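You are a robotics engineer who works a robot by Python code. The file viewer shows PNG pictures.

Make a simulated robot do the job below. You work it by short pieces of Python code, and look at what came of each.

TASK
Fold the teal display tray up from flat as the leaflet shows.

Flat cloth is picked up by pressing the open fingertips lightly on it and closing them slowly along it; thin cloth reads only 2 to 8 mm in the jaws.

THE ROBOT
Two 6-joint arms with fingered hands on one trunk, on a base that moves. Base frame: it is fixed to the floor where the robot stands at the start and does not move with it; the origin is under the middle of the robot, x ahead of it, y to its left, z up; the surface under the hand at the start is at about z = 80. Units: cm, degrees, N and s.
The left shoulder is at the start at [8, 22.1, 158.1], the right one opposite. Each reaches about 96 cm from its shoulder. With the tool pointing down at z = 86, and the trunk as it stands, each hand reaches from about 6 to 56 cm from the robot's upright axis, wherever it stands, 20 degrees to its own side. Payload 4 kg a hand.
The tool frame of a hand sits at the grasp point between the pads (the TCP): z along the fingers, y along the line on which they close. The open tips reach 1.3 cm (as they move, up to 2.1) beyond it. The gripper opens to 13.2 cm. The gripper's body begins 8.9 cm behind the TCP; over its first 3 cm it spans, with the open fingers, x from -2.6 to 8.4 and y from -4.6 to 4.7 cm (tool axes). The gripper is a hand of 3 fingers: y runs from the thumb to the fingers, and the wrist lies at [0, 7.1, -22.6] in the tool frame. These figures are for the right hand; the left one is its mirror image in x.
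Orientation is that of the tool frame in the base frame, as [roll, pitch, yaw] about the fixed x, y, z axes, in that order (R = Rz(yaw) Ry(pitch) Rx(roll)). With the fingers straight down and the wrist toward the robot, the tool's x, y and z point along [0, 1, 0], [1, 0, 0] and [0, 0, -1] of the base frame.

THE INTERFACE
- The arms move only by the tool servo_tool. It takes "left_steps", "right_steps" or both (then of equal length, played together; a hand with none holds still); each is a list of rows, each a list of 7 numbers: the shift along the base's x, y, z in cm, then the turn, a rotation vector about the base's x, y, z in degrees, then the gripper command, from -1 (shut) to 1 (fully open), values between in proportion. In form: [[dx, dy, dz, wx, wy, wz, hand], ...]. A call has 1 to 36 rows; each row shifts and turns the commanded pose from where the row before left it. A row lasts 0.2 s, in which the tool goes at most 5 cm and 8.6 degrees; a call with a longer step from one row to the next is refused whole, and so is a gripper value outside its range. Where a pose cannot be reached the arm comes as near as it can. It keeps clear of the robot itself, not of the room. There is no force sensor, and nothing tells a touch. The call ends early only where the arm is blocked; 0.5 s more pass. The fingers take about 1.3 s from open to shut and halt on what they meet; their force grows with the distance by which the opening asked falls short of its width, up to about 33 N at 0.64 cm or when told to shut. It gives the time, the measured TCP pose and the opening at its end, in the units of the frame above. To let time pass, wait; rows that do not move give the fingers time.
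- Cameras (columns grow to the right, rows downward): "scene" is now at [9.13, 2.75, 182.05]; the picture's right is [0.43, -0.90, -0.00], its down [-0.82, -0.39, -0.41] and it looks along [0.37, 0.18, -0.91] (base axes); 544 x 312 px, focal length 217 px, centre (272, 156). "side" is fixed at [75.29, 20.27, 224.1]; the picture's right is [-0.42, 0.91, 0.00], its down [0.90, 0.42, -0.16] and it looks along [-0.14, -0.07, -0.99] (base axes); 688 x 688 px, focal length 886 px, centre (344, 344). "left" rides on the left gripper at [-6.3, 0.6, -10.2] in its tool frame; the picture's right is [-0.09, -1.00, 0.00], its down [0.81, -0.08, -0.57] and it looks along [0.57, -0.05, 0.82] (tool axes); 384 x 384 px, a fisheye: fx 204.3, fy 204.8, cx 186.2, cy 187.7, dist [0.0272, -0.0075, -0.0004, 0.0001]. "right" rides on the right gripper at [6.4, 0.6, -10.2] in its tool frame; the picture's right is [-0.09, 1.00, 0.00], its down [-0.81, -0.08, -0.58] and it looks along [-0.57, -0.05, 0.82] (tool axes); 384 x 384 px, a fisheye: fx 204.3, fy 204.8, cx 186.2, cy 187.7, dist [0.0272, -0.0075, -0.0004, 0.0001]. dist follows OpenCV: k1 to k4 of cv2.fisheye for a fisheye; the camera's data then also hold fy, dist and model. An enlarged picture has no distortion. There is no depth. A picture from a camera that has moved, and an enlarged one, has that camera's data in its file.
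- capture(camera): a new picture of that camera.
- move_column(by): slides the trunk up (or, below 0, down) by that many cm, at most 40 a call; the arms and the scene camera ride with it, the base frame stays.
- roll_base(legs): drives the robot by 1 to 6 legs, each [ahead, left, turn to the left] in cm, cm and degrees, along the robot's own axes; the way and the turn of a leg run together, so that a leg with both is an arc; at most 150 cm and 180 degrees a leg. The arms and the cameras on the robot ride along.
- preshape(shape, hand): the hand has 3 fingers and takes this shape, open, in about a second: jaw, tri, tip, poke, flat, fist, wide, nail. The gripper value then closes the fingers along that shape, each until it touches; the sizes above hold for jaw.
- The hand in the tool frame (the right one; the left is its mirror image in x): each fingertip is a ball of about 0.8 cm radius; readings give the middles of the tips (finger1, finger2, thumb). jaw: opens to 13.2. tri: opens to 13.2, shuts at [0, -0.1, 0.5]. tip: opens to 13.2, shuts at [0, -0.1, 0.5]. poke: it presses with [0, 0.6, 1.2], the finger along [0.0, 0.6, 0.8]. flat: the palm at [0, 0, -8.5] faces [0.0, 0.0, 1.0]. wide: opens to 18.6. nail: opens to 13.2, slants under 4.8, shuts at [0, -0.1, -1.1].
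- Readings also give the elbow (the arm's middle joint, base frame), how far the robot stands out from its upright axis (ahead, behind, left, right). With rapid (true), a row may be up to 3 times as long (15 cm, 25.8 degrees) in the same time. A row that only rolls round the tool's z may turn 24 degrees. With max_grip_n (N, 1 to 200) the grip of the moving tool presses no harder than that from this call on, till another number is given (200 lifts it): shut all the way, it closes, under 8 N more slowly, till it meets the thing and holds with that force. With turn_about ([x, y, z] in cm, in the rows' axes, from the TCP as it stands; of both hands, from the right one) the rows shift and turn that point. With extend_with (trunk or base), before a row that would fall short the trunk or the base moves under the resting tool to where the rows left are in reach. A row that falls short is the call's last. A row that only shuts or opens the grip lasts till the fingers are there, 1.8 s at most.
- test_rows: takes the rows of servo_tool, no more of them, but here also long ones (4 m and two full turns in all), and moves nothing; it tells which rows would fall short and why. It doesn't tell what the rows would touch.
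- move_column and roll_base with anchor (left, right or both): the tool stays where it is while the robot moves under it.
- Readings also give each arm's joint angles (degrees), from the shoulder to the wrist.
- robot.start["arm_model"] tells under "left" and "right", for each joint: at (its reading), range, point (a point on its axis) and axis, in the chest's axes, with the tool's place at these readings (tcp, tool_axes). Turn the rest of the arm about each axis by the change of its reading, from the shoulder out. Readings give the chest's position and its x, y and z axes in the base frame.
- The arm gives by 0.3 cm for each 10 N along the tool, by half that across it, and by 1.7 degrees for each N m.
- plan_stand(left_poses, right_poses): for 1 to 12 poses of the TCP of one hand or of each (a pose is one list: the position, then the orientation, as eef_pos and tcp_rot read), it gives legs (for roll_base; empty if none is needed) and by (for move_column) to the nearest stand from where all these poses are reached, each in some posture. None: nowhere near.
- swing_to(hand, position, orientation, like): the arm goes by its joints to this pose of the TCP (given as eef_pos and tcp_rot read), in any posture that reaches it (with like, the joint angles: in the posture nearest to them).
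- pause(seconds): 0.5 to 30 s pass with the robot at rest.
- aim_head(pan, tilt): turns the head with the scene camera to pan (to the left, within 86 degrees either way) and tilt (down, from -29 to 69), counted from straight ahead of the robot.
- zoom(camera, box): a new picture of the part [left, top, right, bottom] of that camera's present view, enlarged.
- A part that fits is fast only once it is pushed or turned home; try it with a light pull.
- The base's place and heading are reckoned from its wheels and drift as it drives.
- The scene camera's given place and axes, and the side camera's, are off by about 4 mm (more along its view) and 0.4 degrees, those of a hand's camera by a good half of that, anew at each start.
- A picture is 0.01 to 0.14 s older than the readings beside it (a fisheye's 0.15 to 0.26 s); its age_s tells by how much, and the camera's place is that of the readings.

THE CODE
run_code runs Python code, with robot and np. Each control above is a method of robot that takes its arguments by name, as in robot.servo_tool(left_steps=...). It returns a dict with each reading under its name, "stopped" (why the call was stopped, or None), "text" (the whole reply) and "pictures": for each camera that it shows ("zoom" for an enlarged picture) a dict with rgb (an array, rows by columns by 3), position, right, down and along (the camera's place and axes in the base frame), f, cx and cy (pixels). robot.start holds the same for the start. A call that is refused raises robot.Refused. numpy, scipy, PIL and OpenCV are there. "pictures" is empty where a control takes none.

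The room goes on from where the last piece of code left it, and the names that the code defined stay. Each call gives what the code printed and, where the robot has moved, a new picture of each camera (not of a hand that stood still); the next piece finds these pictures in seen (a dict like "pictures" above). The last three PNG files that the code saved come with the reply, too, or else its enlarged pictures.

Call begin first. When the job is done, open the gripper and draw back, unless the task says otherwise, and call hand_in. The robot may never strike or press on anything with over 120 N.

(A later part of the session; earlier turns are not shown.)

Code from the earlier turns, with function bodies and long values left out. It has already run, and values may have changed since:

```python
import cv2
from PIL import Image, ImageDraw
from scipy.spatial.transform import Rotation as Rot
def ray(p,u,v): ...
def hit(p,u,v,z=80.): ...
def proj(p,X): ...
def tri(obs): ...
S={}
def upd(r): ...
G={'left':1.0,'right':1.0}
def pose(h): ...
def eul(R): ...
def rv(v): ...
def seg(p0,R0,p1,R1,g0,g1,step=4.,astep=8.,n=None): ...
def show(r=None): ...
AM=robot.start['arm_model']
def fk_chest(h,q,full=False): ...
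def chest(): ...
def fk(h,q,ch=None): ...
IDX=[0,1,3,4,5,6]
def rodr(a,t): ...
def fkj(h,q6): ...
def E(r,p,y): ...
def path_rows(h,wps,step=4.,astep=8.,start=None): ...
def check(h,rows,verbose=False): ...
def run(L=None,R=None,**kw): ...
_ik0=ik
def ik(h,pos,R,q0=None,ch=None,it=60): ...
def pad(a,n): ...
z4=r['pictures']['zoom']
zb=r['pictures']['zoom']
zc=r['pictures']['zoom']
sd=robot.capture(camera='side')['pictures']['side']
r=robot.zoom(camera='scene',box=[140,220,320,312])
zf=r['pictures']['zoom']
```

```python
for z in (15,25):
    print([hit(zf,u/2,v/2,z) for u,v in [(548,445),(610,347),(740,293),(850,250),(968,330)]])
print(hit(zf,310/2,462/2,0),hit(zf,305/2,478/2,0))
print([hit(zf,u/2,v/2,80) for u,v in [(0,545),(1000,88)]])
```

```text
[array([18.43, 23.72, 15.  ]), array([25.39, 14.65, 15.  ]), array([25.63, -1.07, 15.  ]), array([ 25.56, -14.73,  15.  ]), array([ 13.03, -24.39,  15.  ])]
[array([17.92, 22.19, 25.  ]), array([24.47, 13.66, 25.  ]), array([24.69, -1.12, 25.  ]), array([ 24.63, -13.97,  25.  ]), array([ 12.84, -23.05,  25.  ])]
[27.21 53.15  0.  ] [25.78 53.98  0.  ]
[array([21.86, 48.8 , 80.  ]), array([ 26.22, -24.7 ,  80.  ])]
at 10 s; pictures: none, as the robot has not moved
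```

```python
WR={}
for h in AM:
    p,R,ax,pt=fkj(h,np.array(AM[h]['at'])[IDX]); WR[h]=R.T@(pt[4]-p); print(h,WR[h],R.T@ax[5])
RNG={h:np.array(AM[h]['range'])[IDX] for h in AM}
def ik_all(h,pos,R,ch=None):
    # closed-form seeds for both wrist branches
    c,C=ch if ch is not None else chest()
    p=C.T@(np.array(pos,float)-c); Rt=C.T@R
    W=p+Rt@WR[h]; sh=np.array(AM[h]['point'][1]); d=W-sh
    yaw=np.degrees(np.arctan2(d[1],d[0]))*(1 if h=='left' else -1)
    r=np.hypot(d[0],d[1]); D=np.linalg.norm(d); a,b=37.69,34.41
    if D>a+b-0.02: return []
    el=np.degrees(np.arccos(np.clip((D*D-a*a-b*b)/(2*a*b),-1,1)))
    al=np.degrees(np.arctan2(r,-d[2]))-np.degrees(np.arctan2(b*np.sin(np.radians(el)),a+b*np.cos(np.radians(el))))
    # offsets from the left model: upper arm 42.66 deg at q1=36.69, elbow 44.5 at 56.6
    q=np.array([yaw,al-42.66+36.69,el-44.51+56.6,0,0,0.])
    _,R0,ax,pt=fkj(h,q)
    a4,a5,a6=ax[3],ax[4],ax[5]
    t=Rt@(R0.T@a6); out=[]
    sg=np.sign(a4@a6); f=a4*sg   # a6 at zero pitch
    ang=np.degrees(np.arccos(np.clip(t@f,-1,1)))
    for q5 in(-ang,ang):
        v=rodr(a5,np.radians(q5))@a6
        vp=v-a4*(v@a4); tp=t-a4*(t@a4)
        q4=np.degrees(np.arctan2(a4@np.cross(vp,tp),vp@tp))
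        qq=q.copy(); qq[3]=q4; qq[4]=q5
        _,R1,ax1,_=fkj(h,qq)
        q6=np.degrees(Rot.from_matrix(Rt@R1.T).as_rotvec()@ax1[5]); qq[5]=q6
        qq,e,m=_ik0(h,pos,R,qq,(c,C),it=15)
        if e<0.3: out.append((qq,m.min()))
    return out
print(ik_all('left',*pose('left')),ik_all('right',*pose('right')))
def best(h,pos,R,ch=None):
    o=ik_all(h,pos,R,ch)
    return max([m for q,m in o]) if o else -99
for cz in(158,150,142,134):
    print('chest',cz)
    ch=(np.array([0.6,27,cz]),np.eye(3))
    for x in(36,49,62):
        print(x,[ (yaw,int(best('left',[x,36,82],E(180,0,yaw),ch))) for yaw in range(0,360,30)])
```

```text
left [ -0.     7.08 -22.57] [ 0.    0.64 -0.77]
right [  0.     7.07 -22.56] [-0.   -0.64  0.77]
[(array([  30.1 ,   25.87,   83.84,   -0.31, -109.77,  -10.1 ]), np.float64(5.22669161802331)), (array([ 30.11,  25.89,  83.81, 179.69, 109.78, 169.89]), np.float64(-15.686334193259171))] [(array([-44.47,  40.75,  58.97,  -0.  , -99.42,  14.48]), np.float64(15.577362417372385)), (array([ -44.46,   40.75,   58.97,  180.  ,   99.41, -165.53]), np.float64(-15.999381570601315))]
chest 158
36 [(0, 20), (30, 11), (60, 7), (90, 9), (120, 17), (150, 30), (180, 48), (210, 52), (240, 4), (270, 45), (300, 55), (330, 35)]
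49 [(0, 32), (30, -99), (60, -99), (90, -99), (120, 19), (150, 34), (180, 48), (210, 59), (240, 19), (270, 30), (300, 57), (330, 45)]
62 [(0, -99), (30, -99), (60, -99), (90, -99), (120, -99), (150, -99), (180, -99), (210, -99), (240, -99), (270, -99), (300, -99), (330, -99)]
chest 150
36 [(0, 8), (30, -2), (60, -7), (90, -5), (120, 4), (150, 19), (180, 38), (210, 47), (240, 1), (270, 35), (300, 45), (330, 25)]
49 [(0, 17), (30, 5), (60, 0), (90, 0), (120, 7), (150, 19), (180, 36), (210, 53), (240, 13), (270, 21), (300, 52), (330, 33)]
62 [(0, -99), (30, -99), (60, -99), (90, -99), (120, -99), (150, -99), (180, 31), (210, 47), (240, 21), (270, 16), (300, 48), (330, 34)]
chest 142
36 [(0, -2), (30, -15), (60, -21), (90, -18), (120, -7), (150, 8), (180, 28), (210, 32), (240, 0), (270, 29), (300, 34), (330, 14)]
49 [(0, 5), (30, -7), (60, -15), (90, -14), (120, -5), (150, 8), (180, 26), (210, 44), (240, 9), (270, 16), (300, 41), (330, 22)]
62 [(0, 18), (30, 10), (60, -99), (90, -99), (120, 10), (150, 17), (180, 31), (210, 48), (240, 15), (270, 11), (300, 48), (330, 33)]
chest 134
36 [(0, -13), (30, -27), (60, -34), (90, -30), (120, -18), (150, -1), (180, 17), (210, 20), (240, -1), (270, 19), (300, 22), (330, 4)]
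49 [(0, -4), (30, -19), (60, -28), (90, -27), (120, -17), (150, -1), (180, 15), (210, 32), (240, 6), (270, 12), (300, 30), (330, 12)]
62 [(0, 6), (30, -5), (60, -12), (90, -12), (120, -6), (150, 5), (180, 20), (210, 36), (240, 11), (270, 8), (300, 38), (330, 22)]
at 10 s; pictures: none, as the robot has not moved
```

```python
r=upd(robot.aim_head(pan=60,tilt=35))
```

```text
at 12 s; pictures: scene, side
```

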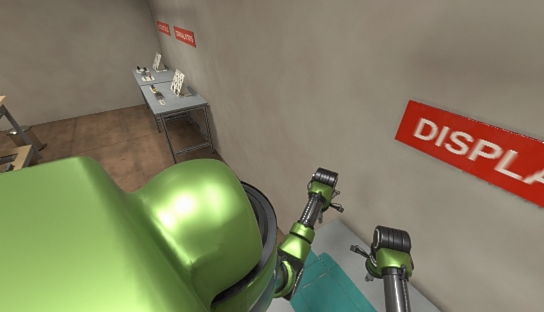

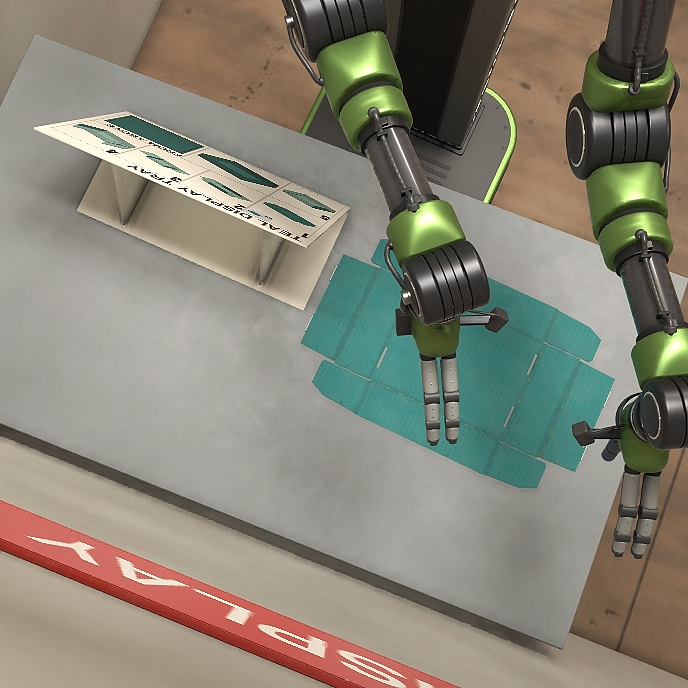

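```python
r=upd(robot.roll_base(legs=[[-1,27,0]])); print(r['stopped'],r['robot x, y, heading']); show()
r=upd(robot.aim_head(pan=0,tilt=62))
Rr=path_rows('right',[([66,8,122],E(125,0,90))])
print(check('right',Rr,True))
```

```text
None [-1.33, 27.29, -0.1]
left [ 60.64  79.57 112.07] [140.3  -0.2 110.2] w 13.18 q [  30.5   25.     0.    85.5   -0.2 -110.5  -10.5]
right [ 58.39  53.22 112.22] [139.7   0.1 120.3] w 13.17 q [ -44.7   39.8    0.    60.9   -0.1 -100.2   14.7]
[ 58.95  49.24 113.11] [ -42.08   35.85   68.32   -0.6  -102.78   14.43] 0.0
[ 59.59  45.49 113.92] [ -39.48   32.09   75.76   -1.17 -105.34   14.14] 0.0
[ 60.23  41.74 114.73] [ -36.68   28.89   82.07   -1.67 -107.32   13.63] 0.0
[ 60.87  37.99 115.53] [ -33.68   26.16   87.5    -2.1  -108.83   12.92] 0.0
[ 61.51  34.24 116.34] [ -30.47   23.84   92.18   -2.43 -109.98   12.03] 0.0
[ 62.16  30.49 117.15] [ -27.06   21.91   96.19   -2.65 -110.8    10.99] 0.0
[ 62.8   26.75 117.96] [ -23.45   20.34   99.58   -2.73 -111.36    9.81] 0.0
[ 63.44  23.   118.77] [ -19.68   19.13  102.38   -2.67 -111.67    8.54] 0.0
[ 64.08  19.25 119.58] [ -15.76   18.3   104.61   -2.46 -111.78    7.21] 0.0
[ 64.72  15.5  120.38] [ -11.73   17.83  106.28   -2.1  -111.7     5.86] 0.0
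[ 65.36  11.75 121.19] [  -7.63   17.72  107.41   -1.59 -111.45    4.53] 0.0
[ 66.   8. 122.] [  -3.52   17.98  107.98   -0.95 -111.04    3.26] 0.0
(array([  -3.52,   17.98,  107.98,   -0.95, -111.04,    3.26]), np.float64(3.2), 0.0)
at 16 s; pictures: scene, right, left, side
```

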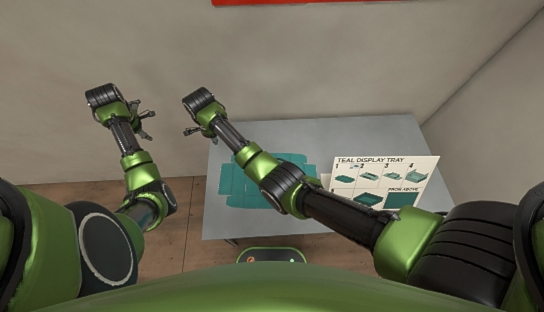

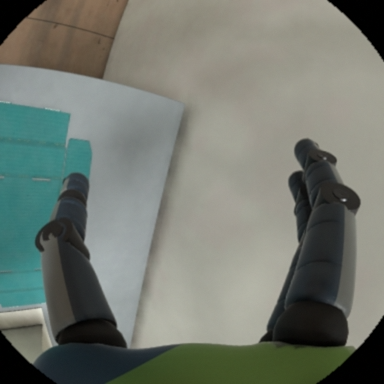

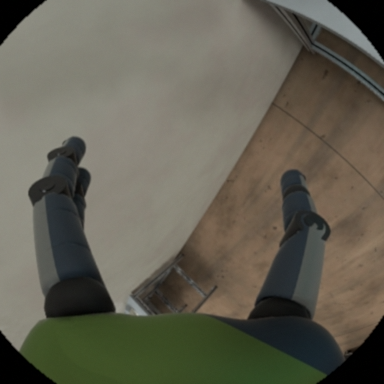

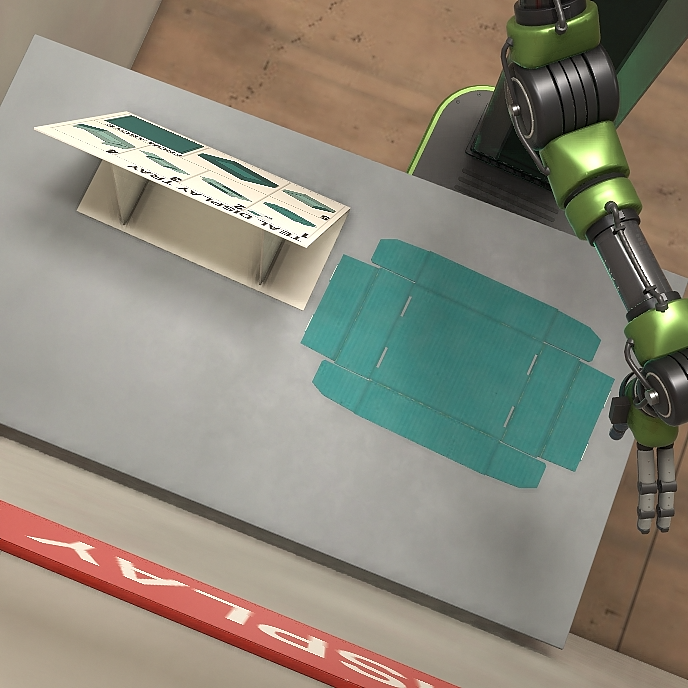

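```python
def rectify(pics,x0,x1,y0,y1,z=80.,s=24):
    # image: up=+x, left=+y
    xs=np.arange(x1,x0,-1/s); ys=np.arange(y1,y0,-1/s)
    X,Y=np.meshgrid(xs,ys,indexing='ij'); Pn=np.stack([X.ravel(),Y.ravel(),np.full(X.size,z)],1)
    out=np.zeros((len(xs),len(ys),3),np.uint8)
    for p in pics:
        uv=proj(p,Pn).astype(np.float32); u=uv[:,0].reshape(X.shape);v=uv[:,1].reshape(X.shape)
        H,W=p['rgb'].shape[:2]; m=(u>=1)&(u<W-1)&(v>=1)&(v<H-1)
        im=cv2.remap(np.ascontiguousarray(p['rgb']),u-0.5,v-0.5,cv2.INTER_CUBIC); out[m]=im[m]
    im=Image.fromarray(out); d=ImageDraw.Draw(im)
    for x in range(int(np.ceil(x0)),int(x1)+1):
        d.line([(0,(x1-x)*s),(14 if x%5==0 else 6,(x1-x)*s)],fill=(255,0,0))
        if x%5==0: d.text((16,(x1-x)*s-5),str(x),fill=(255,0,0))
    for y in range(int(np.ceil(y0)),int(y1)+1):
        d.line([((y1-y)*s,0),((y1-y)*s,14 if y%5==0 else 6)],fill=(255,0,0))
        if y%5==0: d.text(((y1-y)*s-5,16),str(y),fill=(255,0,0))
    return im
def Z(cam,box): return robot.zoom(camera=cam,box=[float(b) for b in box])['pictures']['zoom']
zs=[Z('side',[x,y,x+180,y+180]) for x in(290,450) for y in(220,330)]
rectify(zs,33,66,2,56,80.,26).save('a.png')
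zl=Z('scene',[320,148,445,220]); Image.fromarray(zl['rgb']).resize((1088,624),Image.LANCZOS).save('b.png')
```

```text
at 16 s; pictures: a.png, b.png
```

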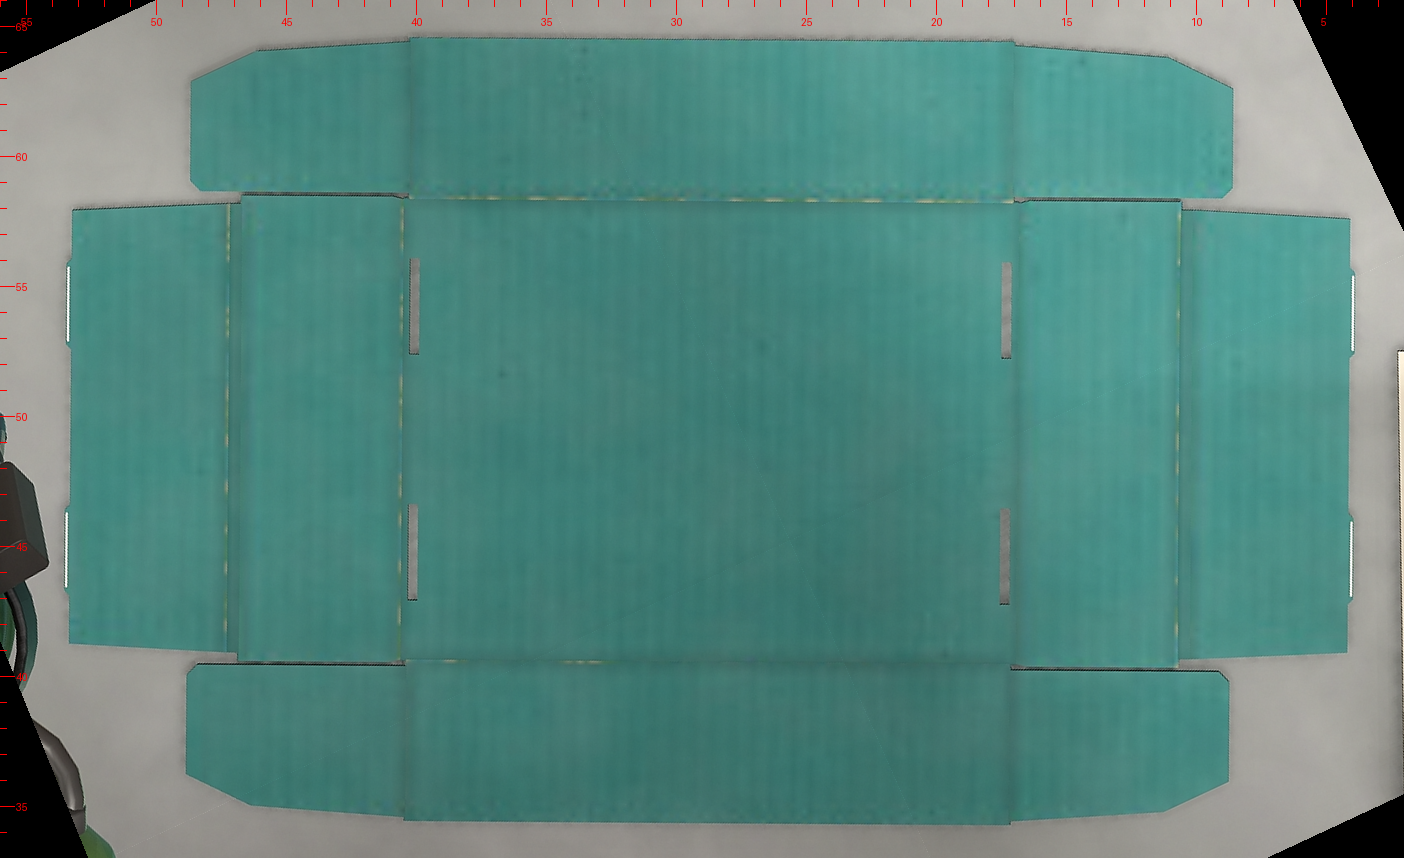

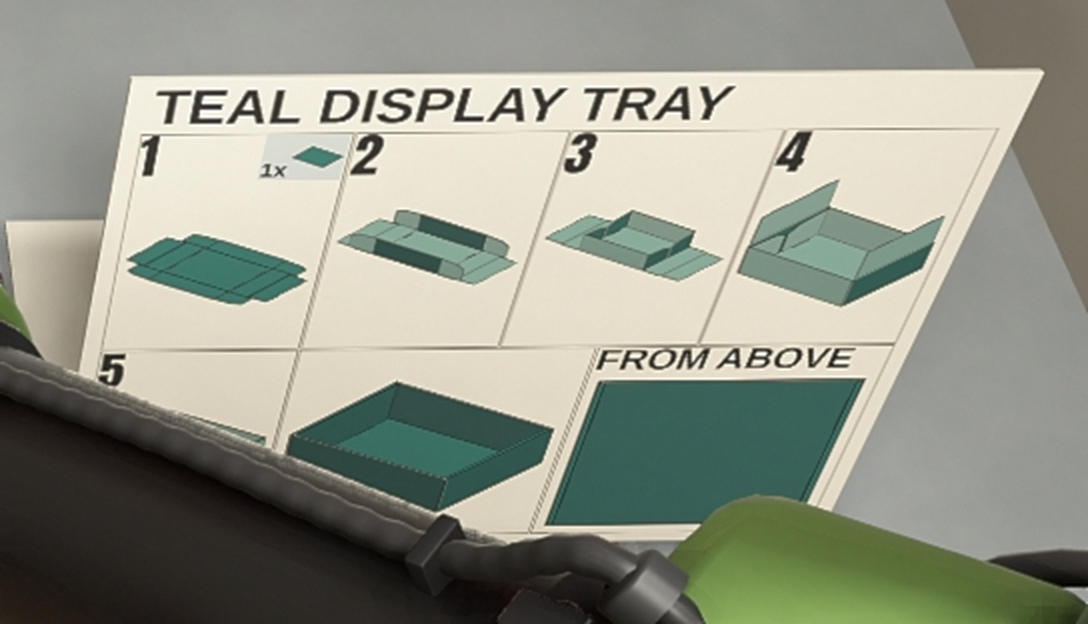

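```python
r=upd(robot.preshape(shape='nail',hand='right')); print(r['right_fingertips'],r['right_width'])
tab=[]
for g in (0.5,0.0,-0.27,-0.5):
    r=run(R=[[0,0,0,0,0,0,g]]*2); tab.append((g,r['right_width'],r['right_fingertips'])); print(tab[-1])
z=Z('right',[90,100,290,300]); Image.fromarray(z['rgb']).resize((768,768),Image.LANCZOS).save('a.png')
```

```text
[[1.15, 7.35, 0.49], [-1.23, 7.35, 0.45], [0.04, -7.49, 0.41]] 13.17
(0.5, 10.0, [[1.14, 5.68, 0.59], [-1.21, 5.67, 0.64], [0.0, -5.78, 0.33]])
(0.0, 6.66, [[1.18, 3.86, 0.19], [-1.18, 3.85, 0.16], [-0.01, -3.99, 0.04]])
(-0.27, 4.74, [[1.2, 3.2, -0.94], [-1.24, 3.26, -0.84], [0.03, -3.28, -1.22]])
(-0.5, 3.18, [[1.22, 2.39, -1.08], [-1.21, 2.41, -1.09], [-0.05, -2.48, -1.34]])
at 23 s; pictures: scene, right, side, a.png
```

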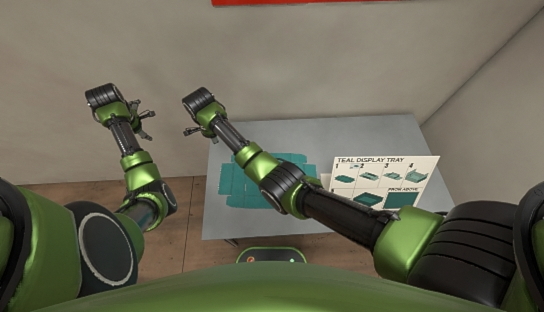

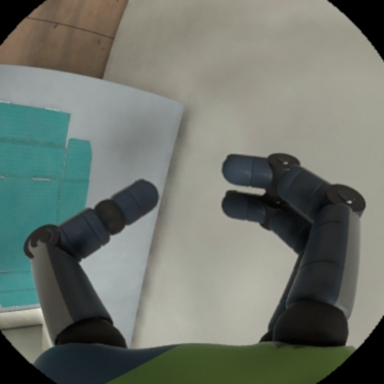

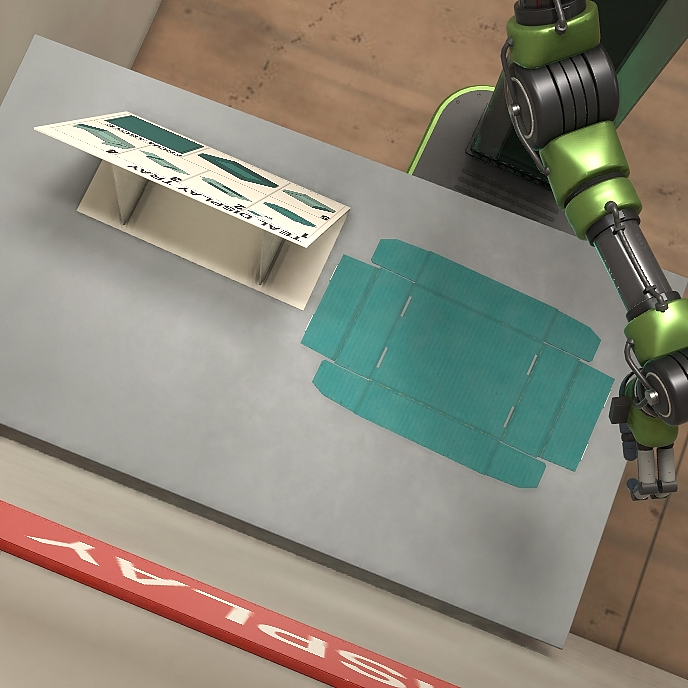

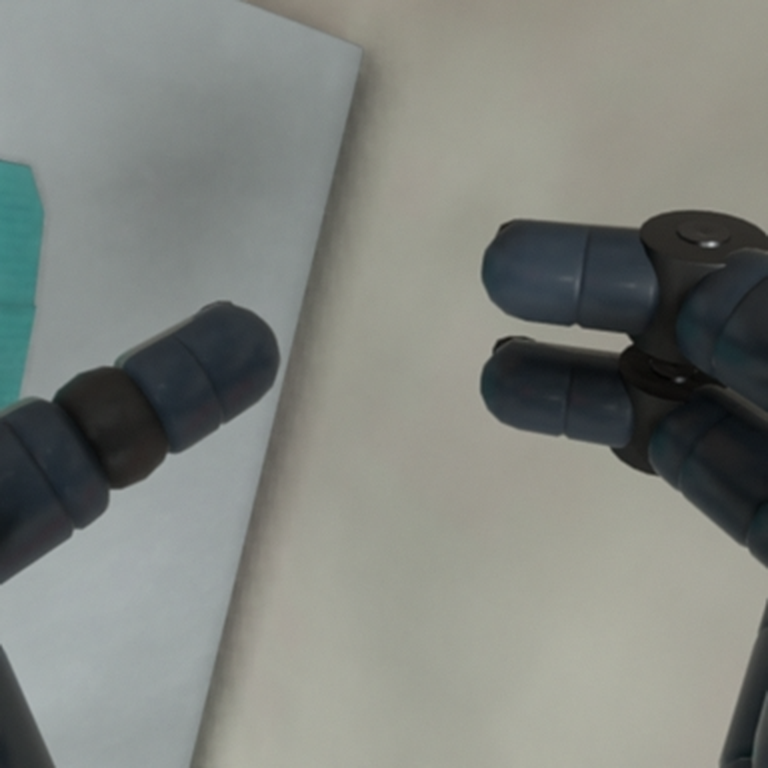

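```python
z=Z('side',[585,410,688,513]); Image.fromarray(z['rgb']).save('a.png')
for yaw,roll in [(120,0)]:
    pass
# profile pose for the side camera: tool z horizontal-ish, tool x up or down
def Rax(y,z):
    z=np.array(z,float);z/=np.linalg.norm(z); y=np.array(y,float); y-=z*(y@z); y/=np.linalg.norm(y); return np.stack([np.cross(y,z),y,z],1)
for y in([0,1,0],[0,-1,0]):
    R=Rax(y,[1,0,-0.2]); print(y,R[:,0],ik_all('right',[72,35,118],R))
```

```text
[0, 1, 0] [-0.2   0.   -0.98] [(array([-40.34,  31.9 ,  54.51, -81.75, -80.65,  -5.08]), np.float64(34.35275785457064)), (array([-40.33,  31.89,  54.54,  98.26,  80.64, 174.9 ]), np.float64(-2.9012722676107785))]
[0, -1, 0] [0.2  0.   0.98] [(array([-27.65,  16.93,  77.75,  43.65, -18.4 ,  53.31]), np.float64(69.25014279990461)), (array([ -27.65,   16.93,   77.72, -136.3 ,   18.38, -126.74]), np.float64(27.699547213883363))]
at 23 s; pictures: a.png
```

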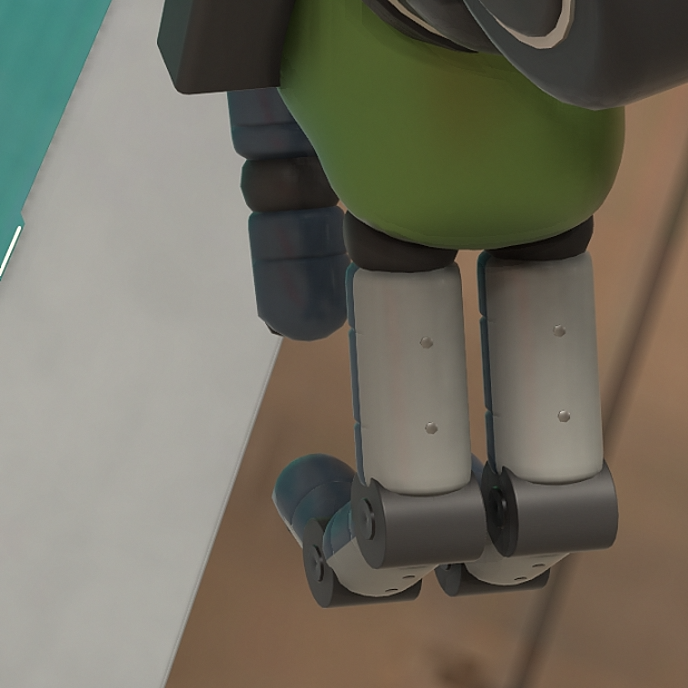

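```python
Rp=Rax([0,-1,0],[1,0,-0.05])
Rr=path_rows('right',[([72,24,118],Rp)])
print(len(Rr),check('right',Rr))
t=robot.test_rows(right_steps=Rr); print(t['text'])
if 'every row' in t['text']:
    r=run(R=Rr); show(r)
    uv=proj(sd,pose('right')[0]-[4,0,0])[0]; print(uv)
    z=Z('side',[uv[0]-75,uv[1]-75,uv[0]+75,uv[1]+75]); Image.fromarray(z['rgb']).save('a.png')
```

```text
15 (array([-15.27,   9.89,  81.81,  81.06, -24.87,  10.76]), np.float64(17.7), 0.01)
every row is in reach
right fingertips at the last pose, as now bent (base frame): [[71.0, 21.8, 119.4], [70.9, 21.8, 117.0], [70.7, 26.6, 118.2]]
left [ 60.67  79.44 112.11] [140.2  -0.3 110.3] w 13.18 q [  30.5   25.1    0.    85.3   -0.2 -110.3  -10.6]
right [ 71.94  24.26 118.19] [-179.8  -87.2   -0.3] w 3.24 q [-15.9   9.3   0.   83.1  79.7 -24.3  12.1]
[400.45 441.13]
at 27 s; pictures: scene, right, side, a.png
```

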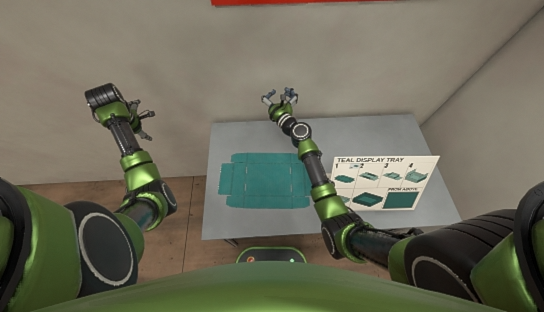

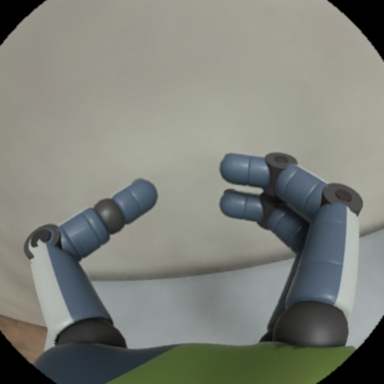

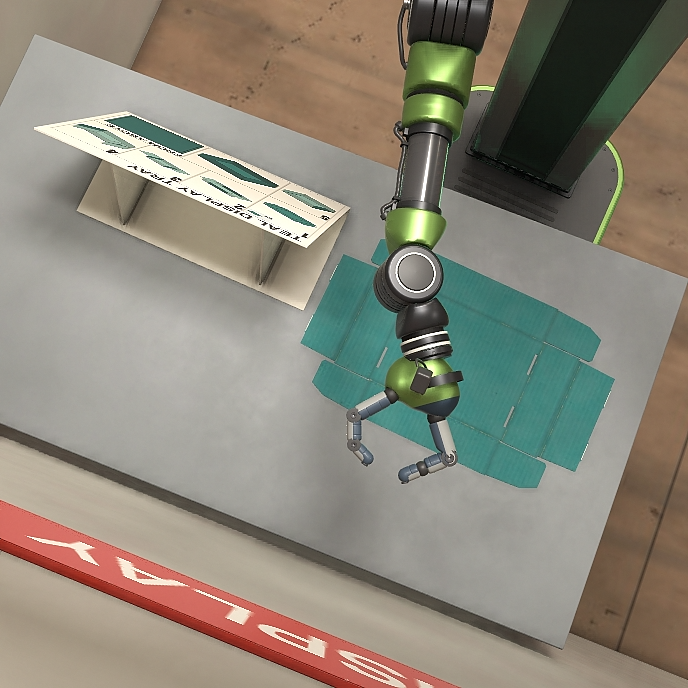

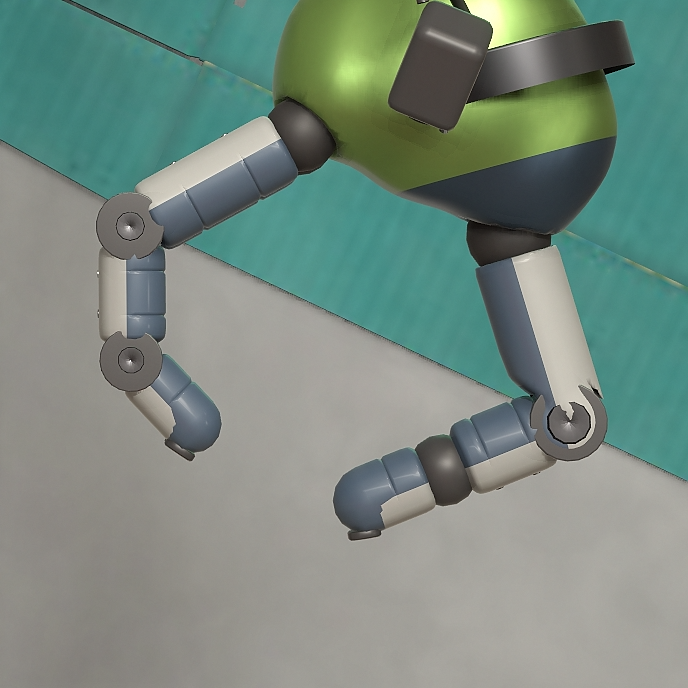

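```python
def profile(label,s=22):
    p,R=pose('right'); uv=proj(sd,p-4*R[:,2])[0]
    z=Z('side',[uv[0]-130,uv[1]-130,uv[0]+130,uv[1]+130])
    ys=np.arange(-12,12,1/s); zs=np.arange(-14,3,1/s)
    Zg,Yg=np.meshgrid(zs,ys,indexing='ij')
    Pn=p+np.outer(Yg.ravel(),R[:,1])+np.outer(Zg.ravel(),R[:,2])+0.6*R[:,0]+OFF
    uv=proj(z,Pn).astype(np.float32)
    im=Image.fromarray(cv2.remap(np.ascontiguousarray(z['rgb']),uv[:,0].reshape(Zg.shape)-.5,uv[:,1].reshape(Zg.shape)-.5,cv2.INTER_CUBIC))
    d=ImageDraw.Draw(im,'RGBA')
    for y in range(-12,13,2): d.line([((y+12)*s,0),((y+12)*s,17*s)],fill=(255,0,0,120 if y==0 else 45))
    for zz in range(-14,4,2): d.line([(0,(zz+14)*s),(24*s,(zz+14)*s)],fill=(255,0,0,120 if zz==0 else 45))
    for t in S['right_fingertips']:
        cx,cy=(t[1]+12)*s,(t[2]+14)*s; d.ellipse([cx-.8*s,cy-.8*s,cx+.8*s,cy+.8*s],outline=(255,255,0,255))
    d.text((4,4),label,fill=(255,255,0,255))
    print(label,S['right_width'],S['right_fingertips'])
    return im
def grid(ims,nc):
    w,h=ims[0].size; nr=(len(ims)+nc-1)//nc; o=Image.new('RGB',(w*nc,h*nr))
    for i,im in enumerate(ims): o.paste(im,((i%nc)*w,(i//nc)*h))
    return o
OFF=np.zeros(3)
def grip(h,g,n=2,**kw):
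    rows=[[0,0,0,0,0,0,g]]*n
    return run(L=rows,**kw) if h=='left' else run(R=rows,**kw)
def shape(h,s):
    r=upd(robot.preshape(shape=s,hand=h)); G[h]=1.0; return r
ims=[profile('nail -0.5')]
grip('right',-1); ims.append(profile('nail -1'))
grip('right',-0.28); ims.append(profile('nail -0.28'))
shape('right','jaw'); ims.append(profile('jaw 1'))
grip('right',0); ims.append(profile('jaw 0'))
grip('right',-1); ims.append(profile('jaw -1'))
grid(ims,3).save('a.png')
ims=[]
for s_ in('wide','poke','flat','fist'):
    shape('right',s_); ims.append(profile(s_+' 1'))
    if s_=='wide':
        grip('right',0.7); ims.append(profile('wide .7'))
shape('right','tip'); grip('right',-1); ims.append(profile('tip -1'))
grid(ims,3).save('b.png')
```

```text
nail -0.5 3.24 [[1.11, 2.35, -0.96], [-1.26, 2.43, -0.97], [-0.01, -2.61, -1.26]]
nail -1 0.03 [[1.24, 0.0, -1.31], [-1.18, -0.02, -1.32], [0.0, -0.06, -1.6]]
nail -0.28 4.65 [[1.19, 3.11, -1.11], [-1.19, 3.06, -1.05], [-0.03, -3.26, -1.22]]
jaw 1 12.97 [[1.14, 7.15, 0.5], [-1.17, 7.03, 0.62], [-0.01, -7.44, 0.57]]
jaw 0 6.56 [[1.19, 4.13, 0.49], [-1.21, 4.14, 0.5], [0.01, -4.23, 0.34]]
jaw -1 0.0 [[1.24, -0.09, 0.17], [-1.13, 0.04, 0.14], [-0.04, 0.15, 0.05]]
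wide 1 18.3 [[1.21, 9.59, -0.72], [-1.21, 9.73, -0.89], [-0.01, -9.88, -1.09]]
wide .7 15.83 [[1.14, 8.58, -0.34], [-1.22, 8.6, -0.27], [-0.05, -8.81, -0.44]]
poke 1 0.0 [[1.22, 1.44, -2.12], [-1.18, 1.43, -2.09], [-0.04, 2.62, -1.23]]
flat 1 12.61 [[1.19, 1.02, 1.36], [-1.2, 1.14, 1.46], [0.01, 2.05, 0.31]]
fist 1 0.01 [[1.16, -3.33, -7.57], [-1.22, -3.39, -7.64], [0.06, 0.01, 0.75]]
tip -1 0.01 [[1.27, -2.64, -1.59], [-1.26, -2.78, -1.67], [-0.02, -0.45, 0.62]]
at 49 s; pictures: scene, right, side, a.png, b.png
```

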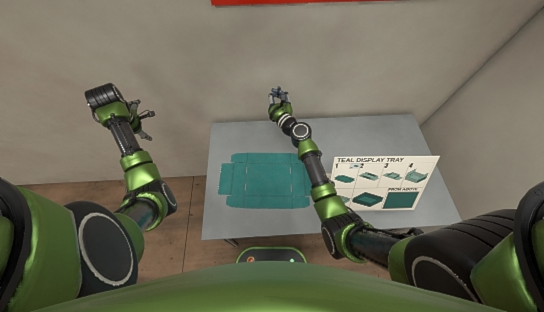

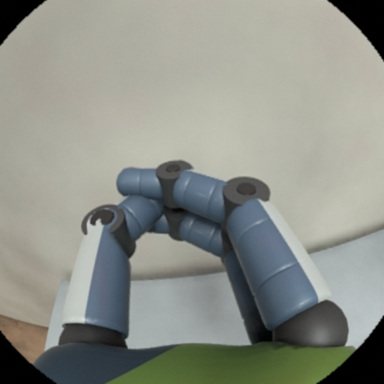

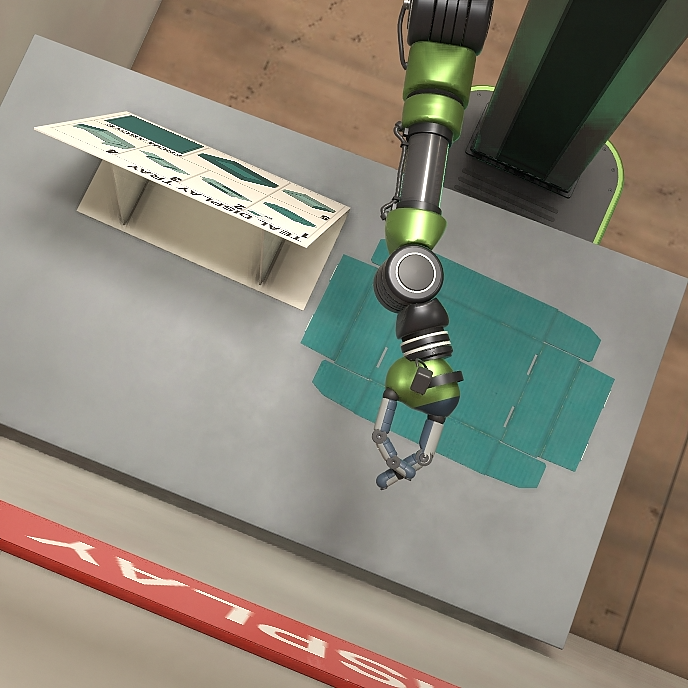

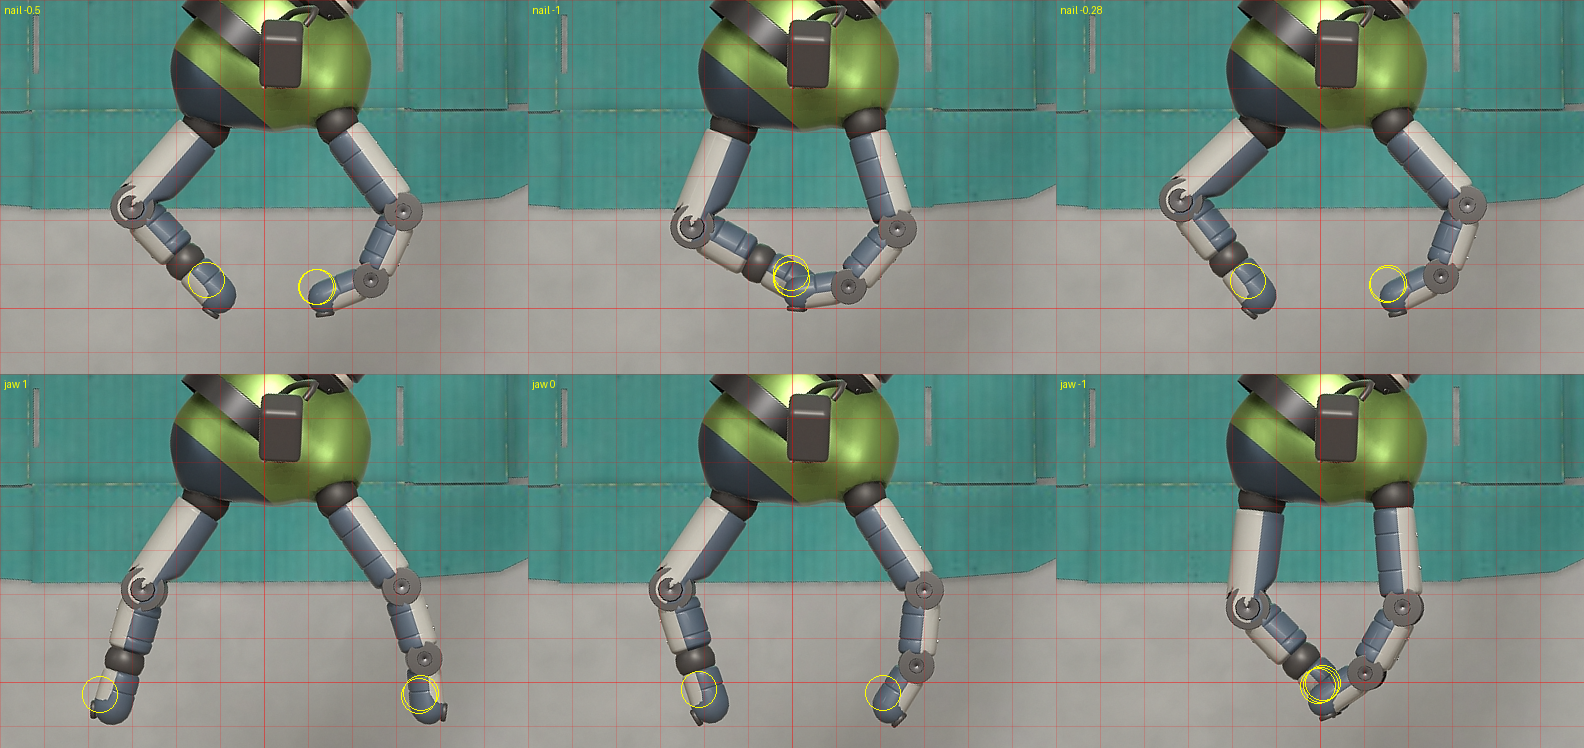

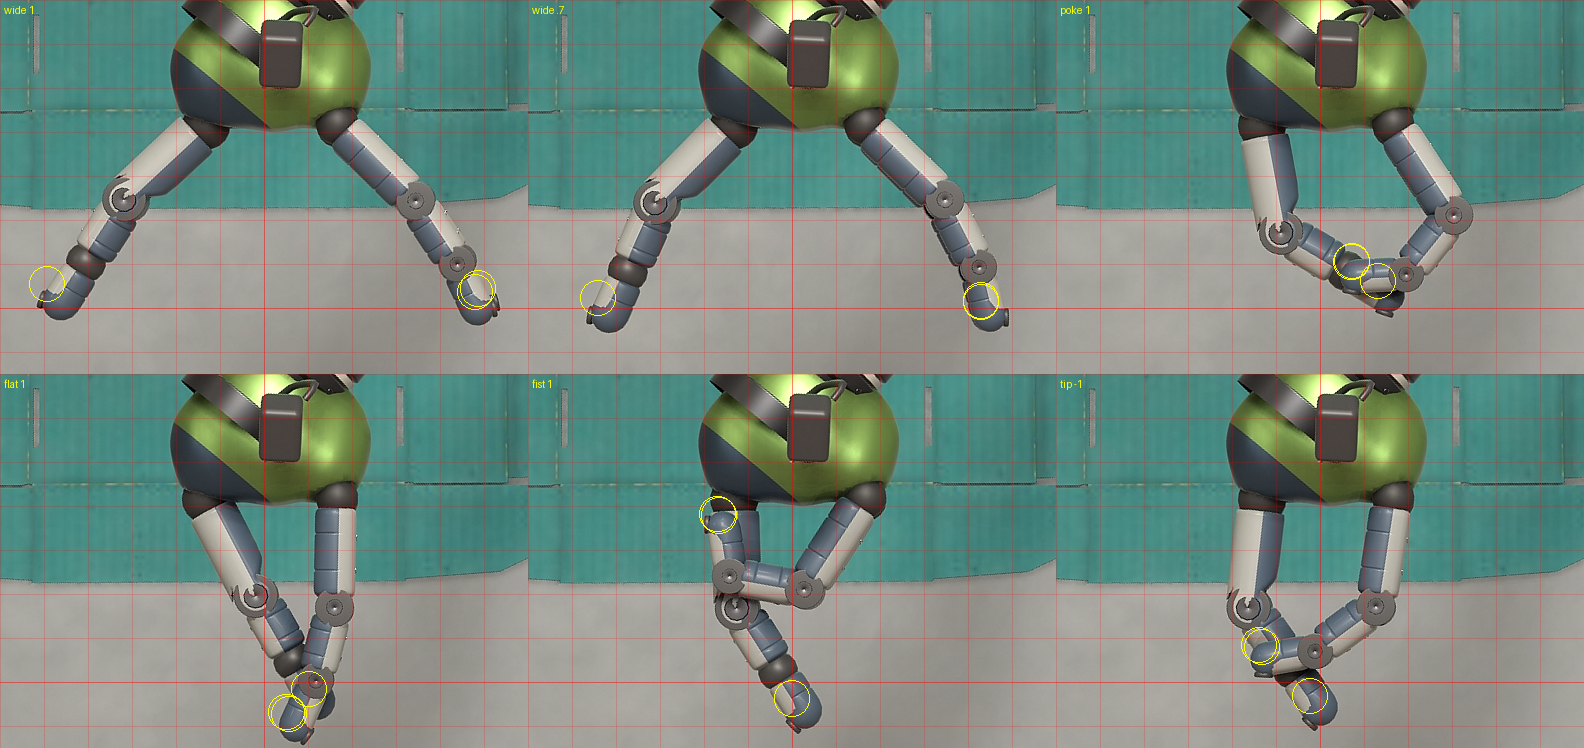

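```python
shape('right','jaw')
r=upd(robot.move_column(by=-8))
HW,HL,HH=8.85,11.75,6.2
T={'c':np.array([49.45,28.75]),'yaw':-0.25,'z':80.1}
ANG=dict(N=0,F=0,NL=0,NR=0,FL=0,FR=0,L=0,R=0,Ls=0,Rs=0,Lf=0,Rf=0)
def T2W(P,T_=None):
    T_=T_ or T; P=np.array(P,float); return P@rv([0,0,T_['yaw']]).T+np.r_[T_['c'],T_['z']]
def W2T(P,T_=None):
    T_=T_ or T; return (np.array(P,float)-np.r_[T_['c'],T_['z']])@rv([0,0,T_['yaw']])
def panels(A=None):
    A={**ANG,**(A or {})}; out={}
    out['base']=np.array([[-HW,-HL,0],[HW,-HL,0],[HW,HL,0],[-HW,HL,0]])
    for sy,e in((1,'L'),(-1,'R')):
        for sx,w in((-1,'N'),(1,'F')):
            out['slot'+w+e]=np.array([[sx*2.9,sy*11.2,0],[sx*6.55,sy*11.2,0],[sx*6.55,sy*11.58,0],[sx*2.9,sy*11.58,0]])
    for sx,w in((-1,'N'),(1,'F')):
        a=np.radians(A[w]); up=np.array([sx*np.cos(a),0,np.sin(a)]); nin=np.array([-sx*np.sin(a),0,np.cos(a)]); o=np.array([sx*HW,0,0]); ey=np.array([0,1.,0])
        out[w]=np.array([o-11.62*ey,o+11.62*ey,o+11.62*ey+HH*up,o-11.62*ey+HH*up])
        for sy,e in((1,'L'),(-1,'R')):
            b=np.radians(A[w+e]); d=sy*ey*np.cos(b)+nin*np.sin(b); oo=o+sy*11.62*ey
            out[w+e]=np.array([oo+s*d+t*up for s,t in[(0,.2),(8.0,.22),(8.4,.6),(8.4,4.45),(5.9,5.62),(0,6.05)]])
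    for sy,e in((1,'L'),(-1,'R')):
        ex=np.array([1.,0,0]); o=np.array([0,sy*HL,0]); dirn=lambda a:np.array([0,sy*np.cos(np.radians(a)),np.sin(np.radians(a))])
        o1=o+6.3*dirn(A[e]); o2=o1+0.45*dirn(A[e]+A[e+'s']); d3=dirn(A[e]+A[e+'s']+A[e+'f']); o3=o2+6.05*d3
        out[e]=np.array([o-9*ex,o+9*ex,o1+9*ex,o1-9*ex])
        out[e+'f']=np.array([o2-8.65*ex,o2+8.65*ex,o3+8.35*ex,o3+6.4*ex,o3+6.2*ex+.22*d3,o3+3.25*ex+.22*d3,o3+3.05*ex,o3-3.05*ex,o3-3.25*ex+.22*d3,o3-6.2*ex+.22*d3,o3-6.4*ex,o3-8.35*ex])
    return out
def overlay(p,A=None,scale=1,T_=None,col=(255,0,0,255),tips=True):
    im=Image.fromarray(p['rgb']); im=im.resize((int(im.size[0]*scale),int(im.size[1]*scale)),Image.LANCZOS); d=ImageDraw.Draw(im,'RGBA')
    for k,poly in panels(A).items():
        Wp=T2W(poly,T_); Wp=np.vstack([Wp,Wp[:1]])
        pts=np.vstack([np.linspace(Wp[i],Wp[i+1],8) for i in range(len(Wp)-1)])
        if p.get('model')!='fisheye' and ((pts-p['position'])@p['along']).min()<1: continue
        d.line([tuple(x) for x in proj(p,pts)*scale],fill=col,width=1)
    if tips:
        for h in('left','right'):
            for t in tipsW(h):
                if (t-p['position'])@p['along']>1:
                    u,v=proj(p,t)[0]*scale; d.ellipse([u-2,v-2,u+2,v+2],fill=(255,255,0,255))
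    return im
def tipsW(h):
    p,R=pose(h); return p+np.array(S[h+'_fingertips'])@R.T
def cap(c): return robot.capture(camera=c)['pictures'][c]
Rr=path_rows('right',[([49.5,26,96],E(180,0,0))])
print(check('right',Rr)); t=robot.test_rows(right_steps=Rr); print(t['text'])
if 'every row' in t['text']:
    r=run(R=Rr); show(r)
    overlay(cap('right'),scale=2.5).save('a.png')
```

```text
(array([-17.79,  11.31,  92.42,  37.72, -89.43, 112.51]), np.float64(25.6), 0.01)
every row is in reach
right fingertips at the last pose, as now bent (base frame): [[50.8, 18.7, 95.4], [48.4, 18.7, 95.4], [49.6, 33.6, 95.5]]
left [ 60.64  79.39 104.18] [140.1  -0.3 110.3] w 13.18 q [  30.6   25.1    0.    85.3   -0.2 -110.3  -10.6]
right [49.63 25.97 96.08] [-180.     0.2    0. ] w 13.03 q [-17.8  10.8   0.   93.5  37.7 -89.7 112.9]
at 57 s; pictures: scene, right, left, side, a.png
```

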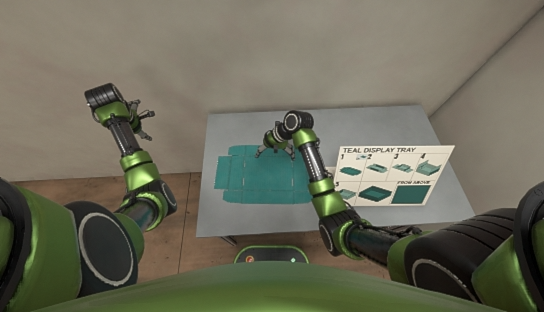

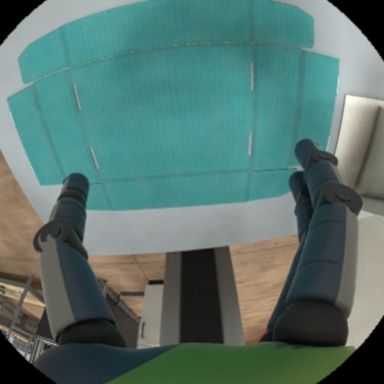

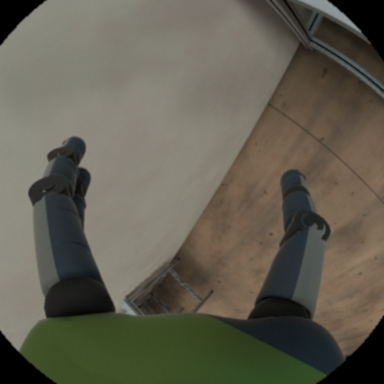

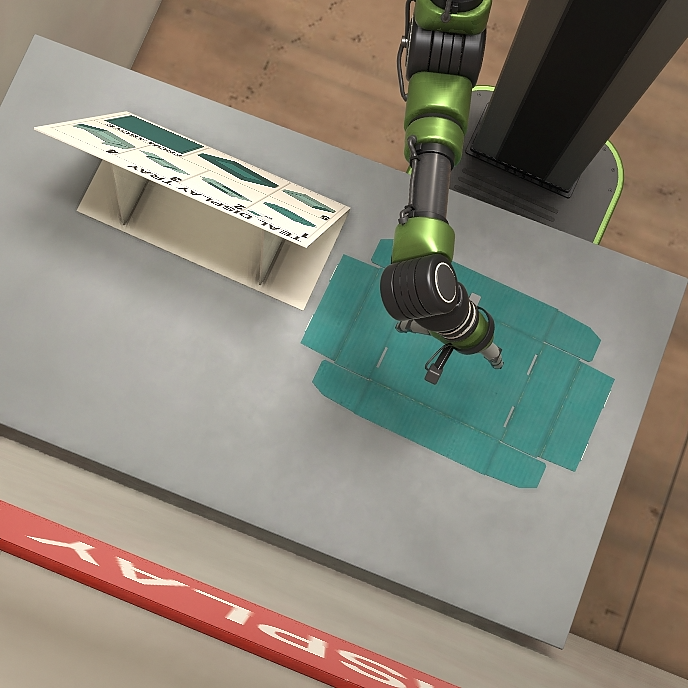

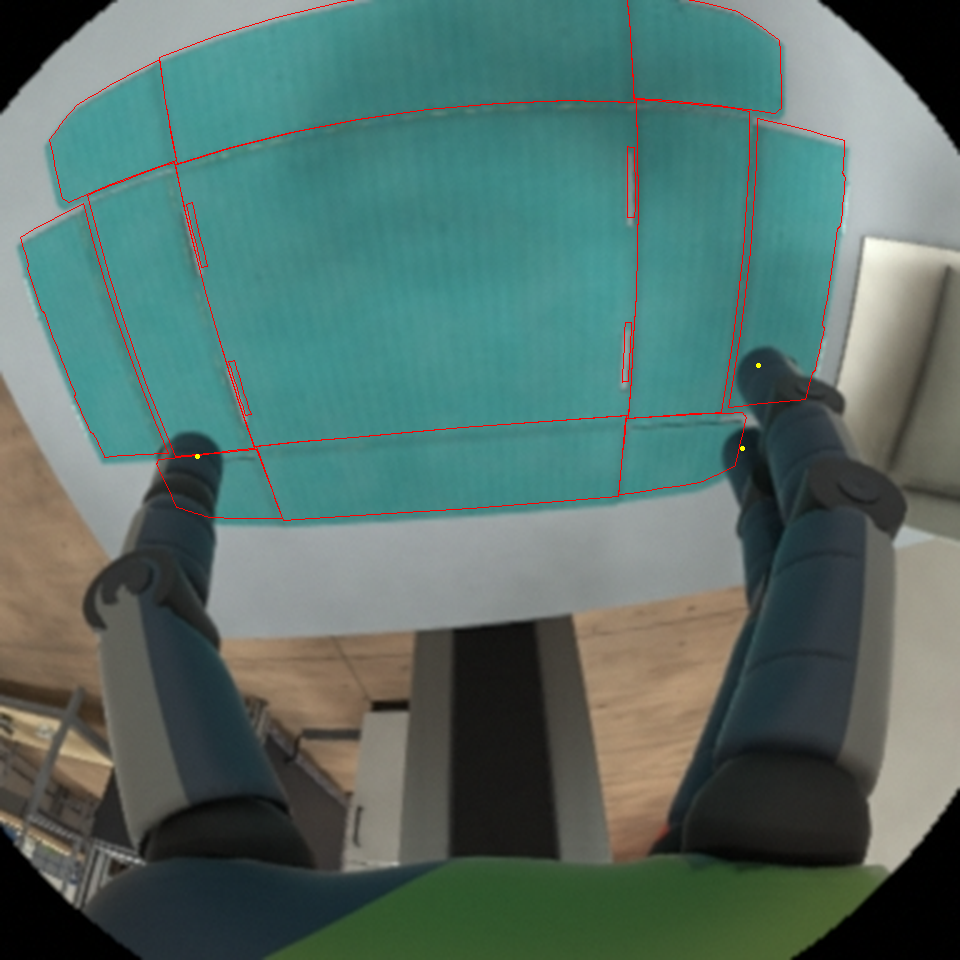

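```python
def tiles(cam,n=3,m=20):
    w=(384-2*m)/n; return [Z(cam,[m+i*w-12,m+j*w-12,m+(i+1)*w+12,m+(j+1)*w+12]) for j in range(n) for i in range(n)]
hi=tiles('right')
print([ (round(float(p['f'])),p['rgb'].shape) for p in hi])
def rect2(pics,x0,x1,y0,y1,z=80.1,s=24,A=None,T_=None):
    xs=np.arange(x1,x0,-1/s); ys=np.arange(y1,y0,-1/s)
    X,Y=np.meshgrid(xs,ys,indexing='ij'); Pn=np.stack([X.ravel(),Y.ravel(),np.full(X.size,z)],1)
    out=np.zeros((len(xs),len(ys),3),np.uint8); bs=np.full(X.shape,1e9)
    for p in pics:
        uv=proj(p,Pn).astype(np.float32); u=uv[:,0].reshape(X.shape);v=uv[:,1].reshape(X.shape)
        H,W=p['rgb'].shape[:2]; sc_=np.maximum(abs(u-W/2)/W,abs(v-H/2)/H)
        m=(sc_<0.495)&(sc_<bs)&(((Pn-p['position'])@p['along']).reshape(X.shape)>0)
        im=cv2.remap(np.ascontiguousarray(p['rgb']),u-0.5,v-0.5,cv2.INTER_CUBIC); out[m]=im[m]; bs[m]=sc_[m]
    im=Image.fromarray(out); d=ImageDraw.Draw(im,'RGBA')
    for x in range(int(np.ceil(x0)),int(x1)+1):
        d.line([(0,(x1-x)*s),(14 if x%5==0 else 6,(x1-x)*s)],fill=(255,0,0))
        if x%5==0: d.text((16,(x1-x)*s-5),str(x),fill=(255,0,0))
    for y in range(int(np.ceil(y0)),int(y1)+1):
        d.line([((y1-y)*s,0),((y1-y)*s,14 if y%5==0 else 6)],fill=(255,0,0))
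        if y%5==0: d.text(((y1-y)*s-5,16),str(y),fill=(255,0,0))
    if A is not False:
        o=pics[0]['position']
        for k,poly in panels(A).items():
            Wp=T2W(poly,T_); Wp=np.vstack([Wp,Wp[:1]]); Wp=o+(Wp-o)*((z-o[2])/(Wp[:,2]-o[2]))[:,None]
            d.line([((y1-w[1])*s,(x1-w[0])*s) for w in Wp],fill=(255,0,0,170),width=1)
    return im
T['c']=np.array([49.0,28.8])
rect2(hi,32,66,2,56).save('a.png')
r=run(R=path_rows('right',[([49.0,26,85],None)])); show(r)
lo=tiles('right'); rect2(lo,32,66,2,56).save('b.png')
```

```text
[(197, (384, 384, 3)), (367, (384, 384, 3)), (198, (384, 384, 3)), (371, (384, 384, 3)), (522, (384, 384, 3)), (340, (384, 384, 3)), (197, (384, 384, 3)), (345, (384, 384, 3)), (203, (384, 384, 3))]
left [ 60.67  79.4  104.17] [140.1  -0.3 110.3] w 13.18 q [  30.6   25.1    0.    85.3   -0.2 -110.3  -10.6]
right [48.88 26.03 85.  ] [-180.     0.2    0. ] w 13.03 q [-18.2  10.2   0.   75.6  39.2 -75.1 101.7]
at 58 s; pictures: scene, right, side, a.png, b.png
```

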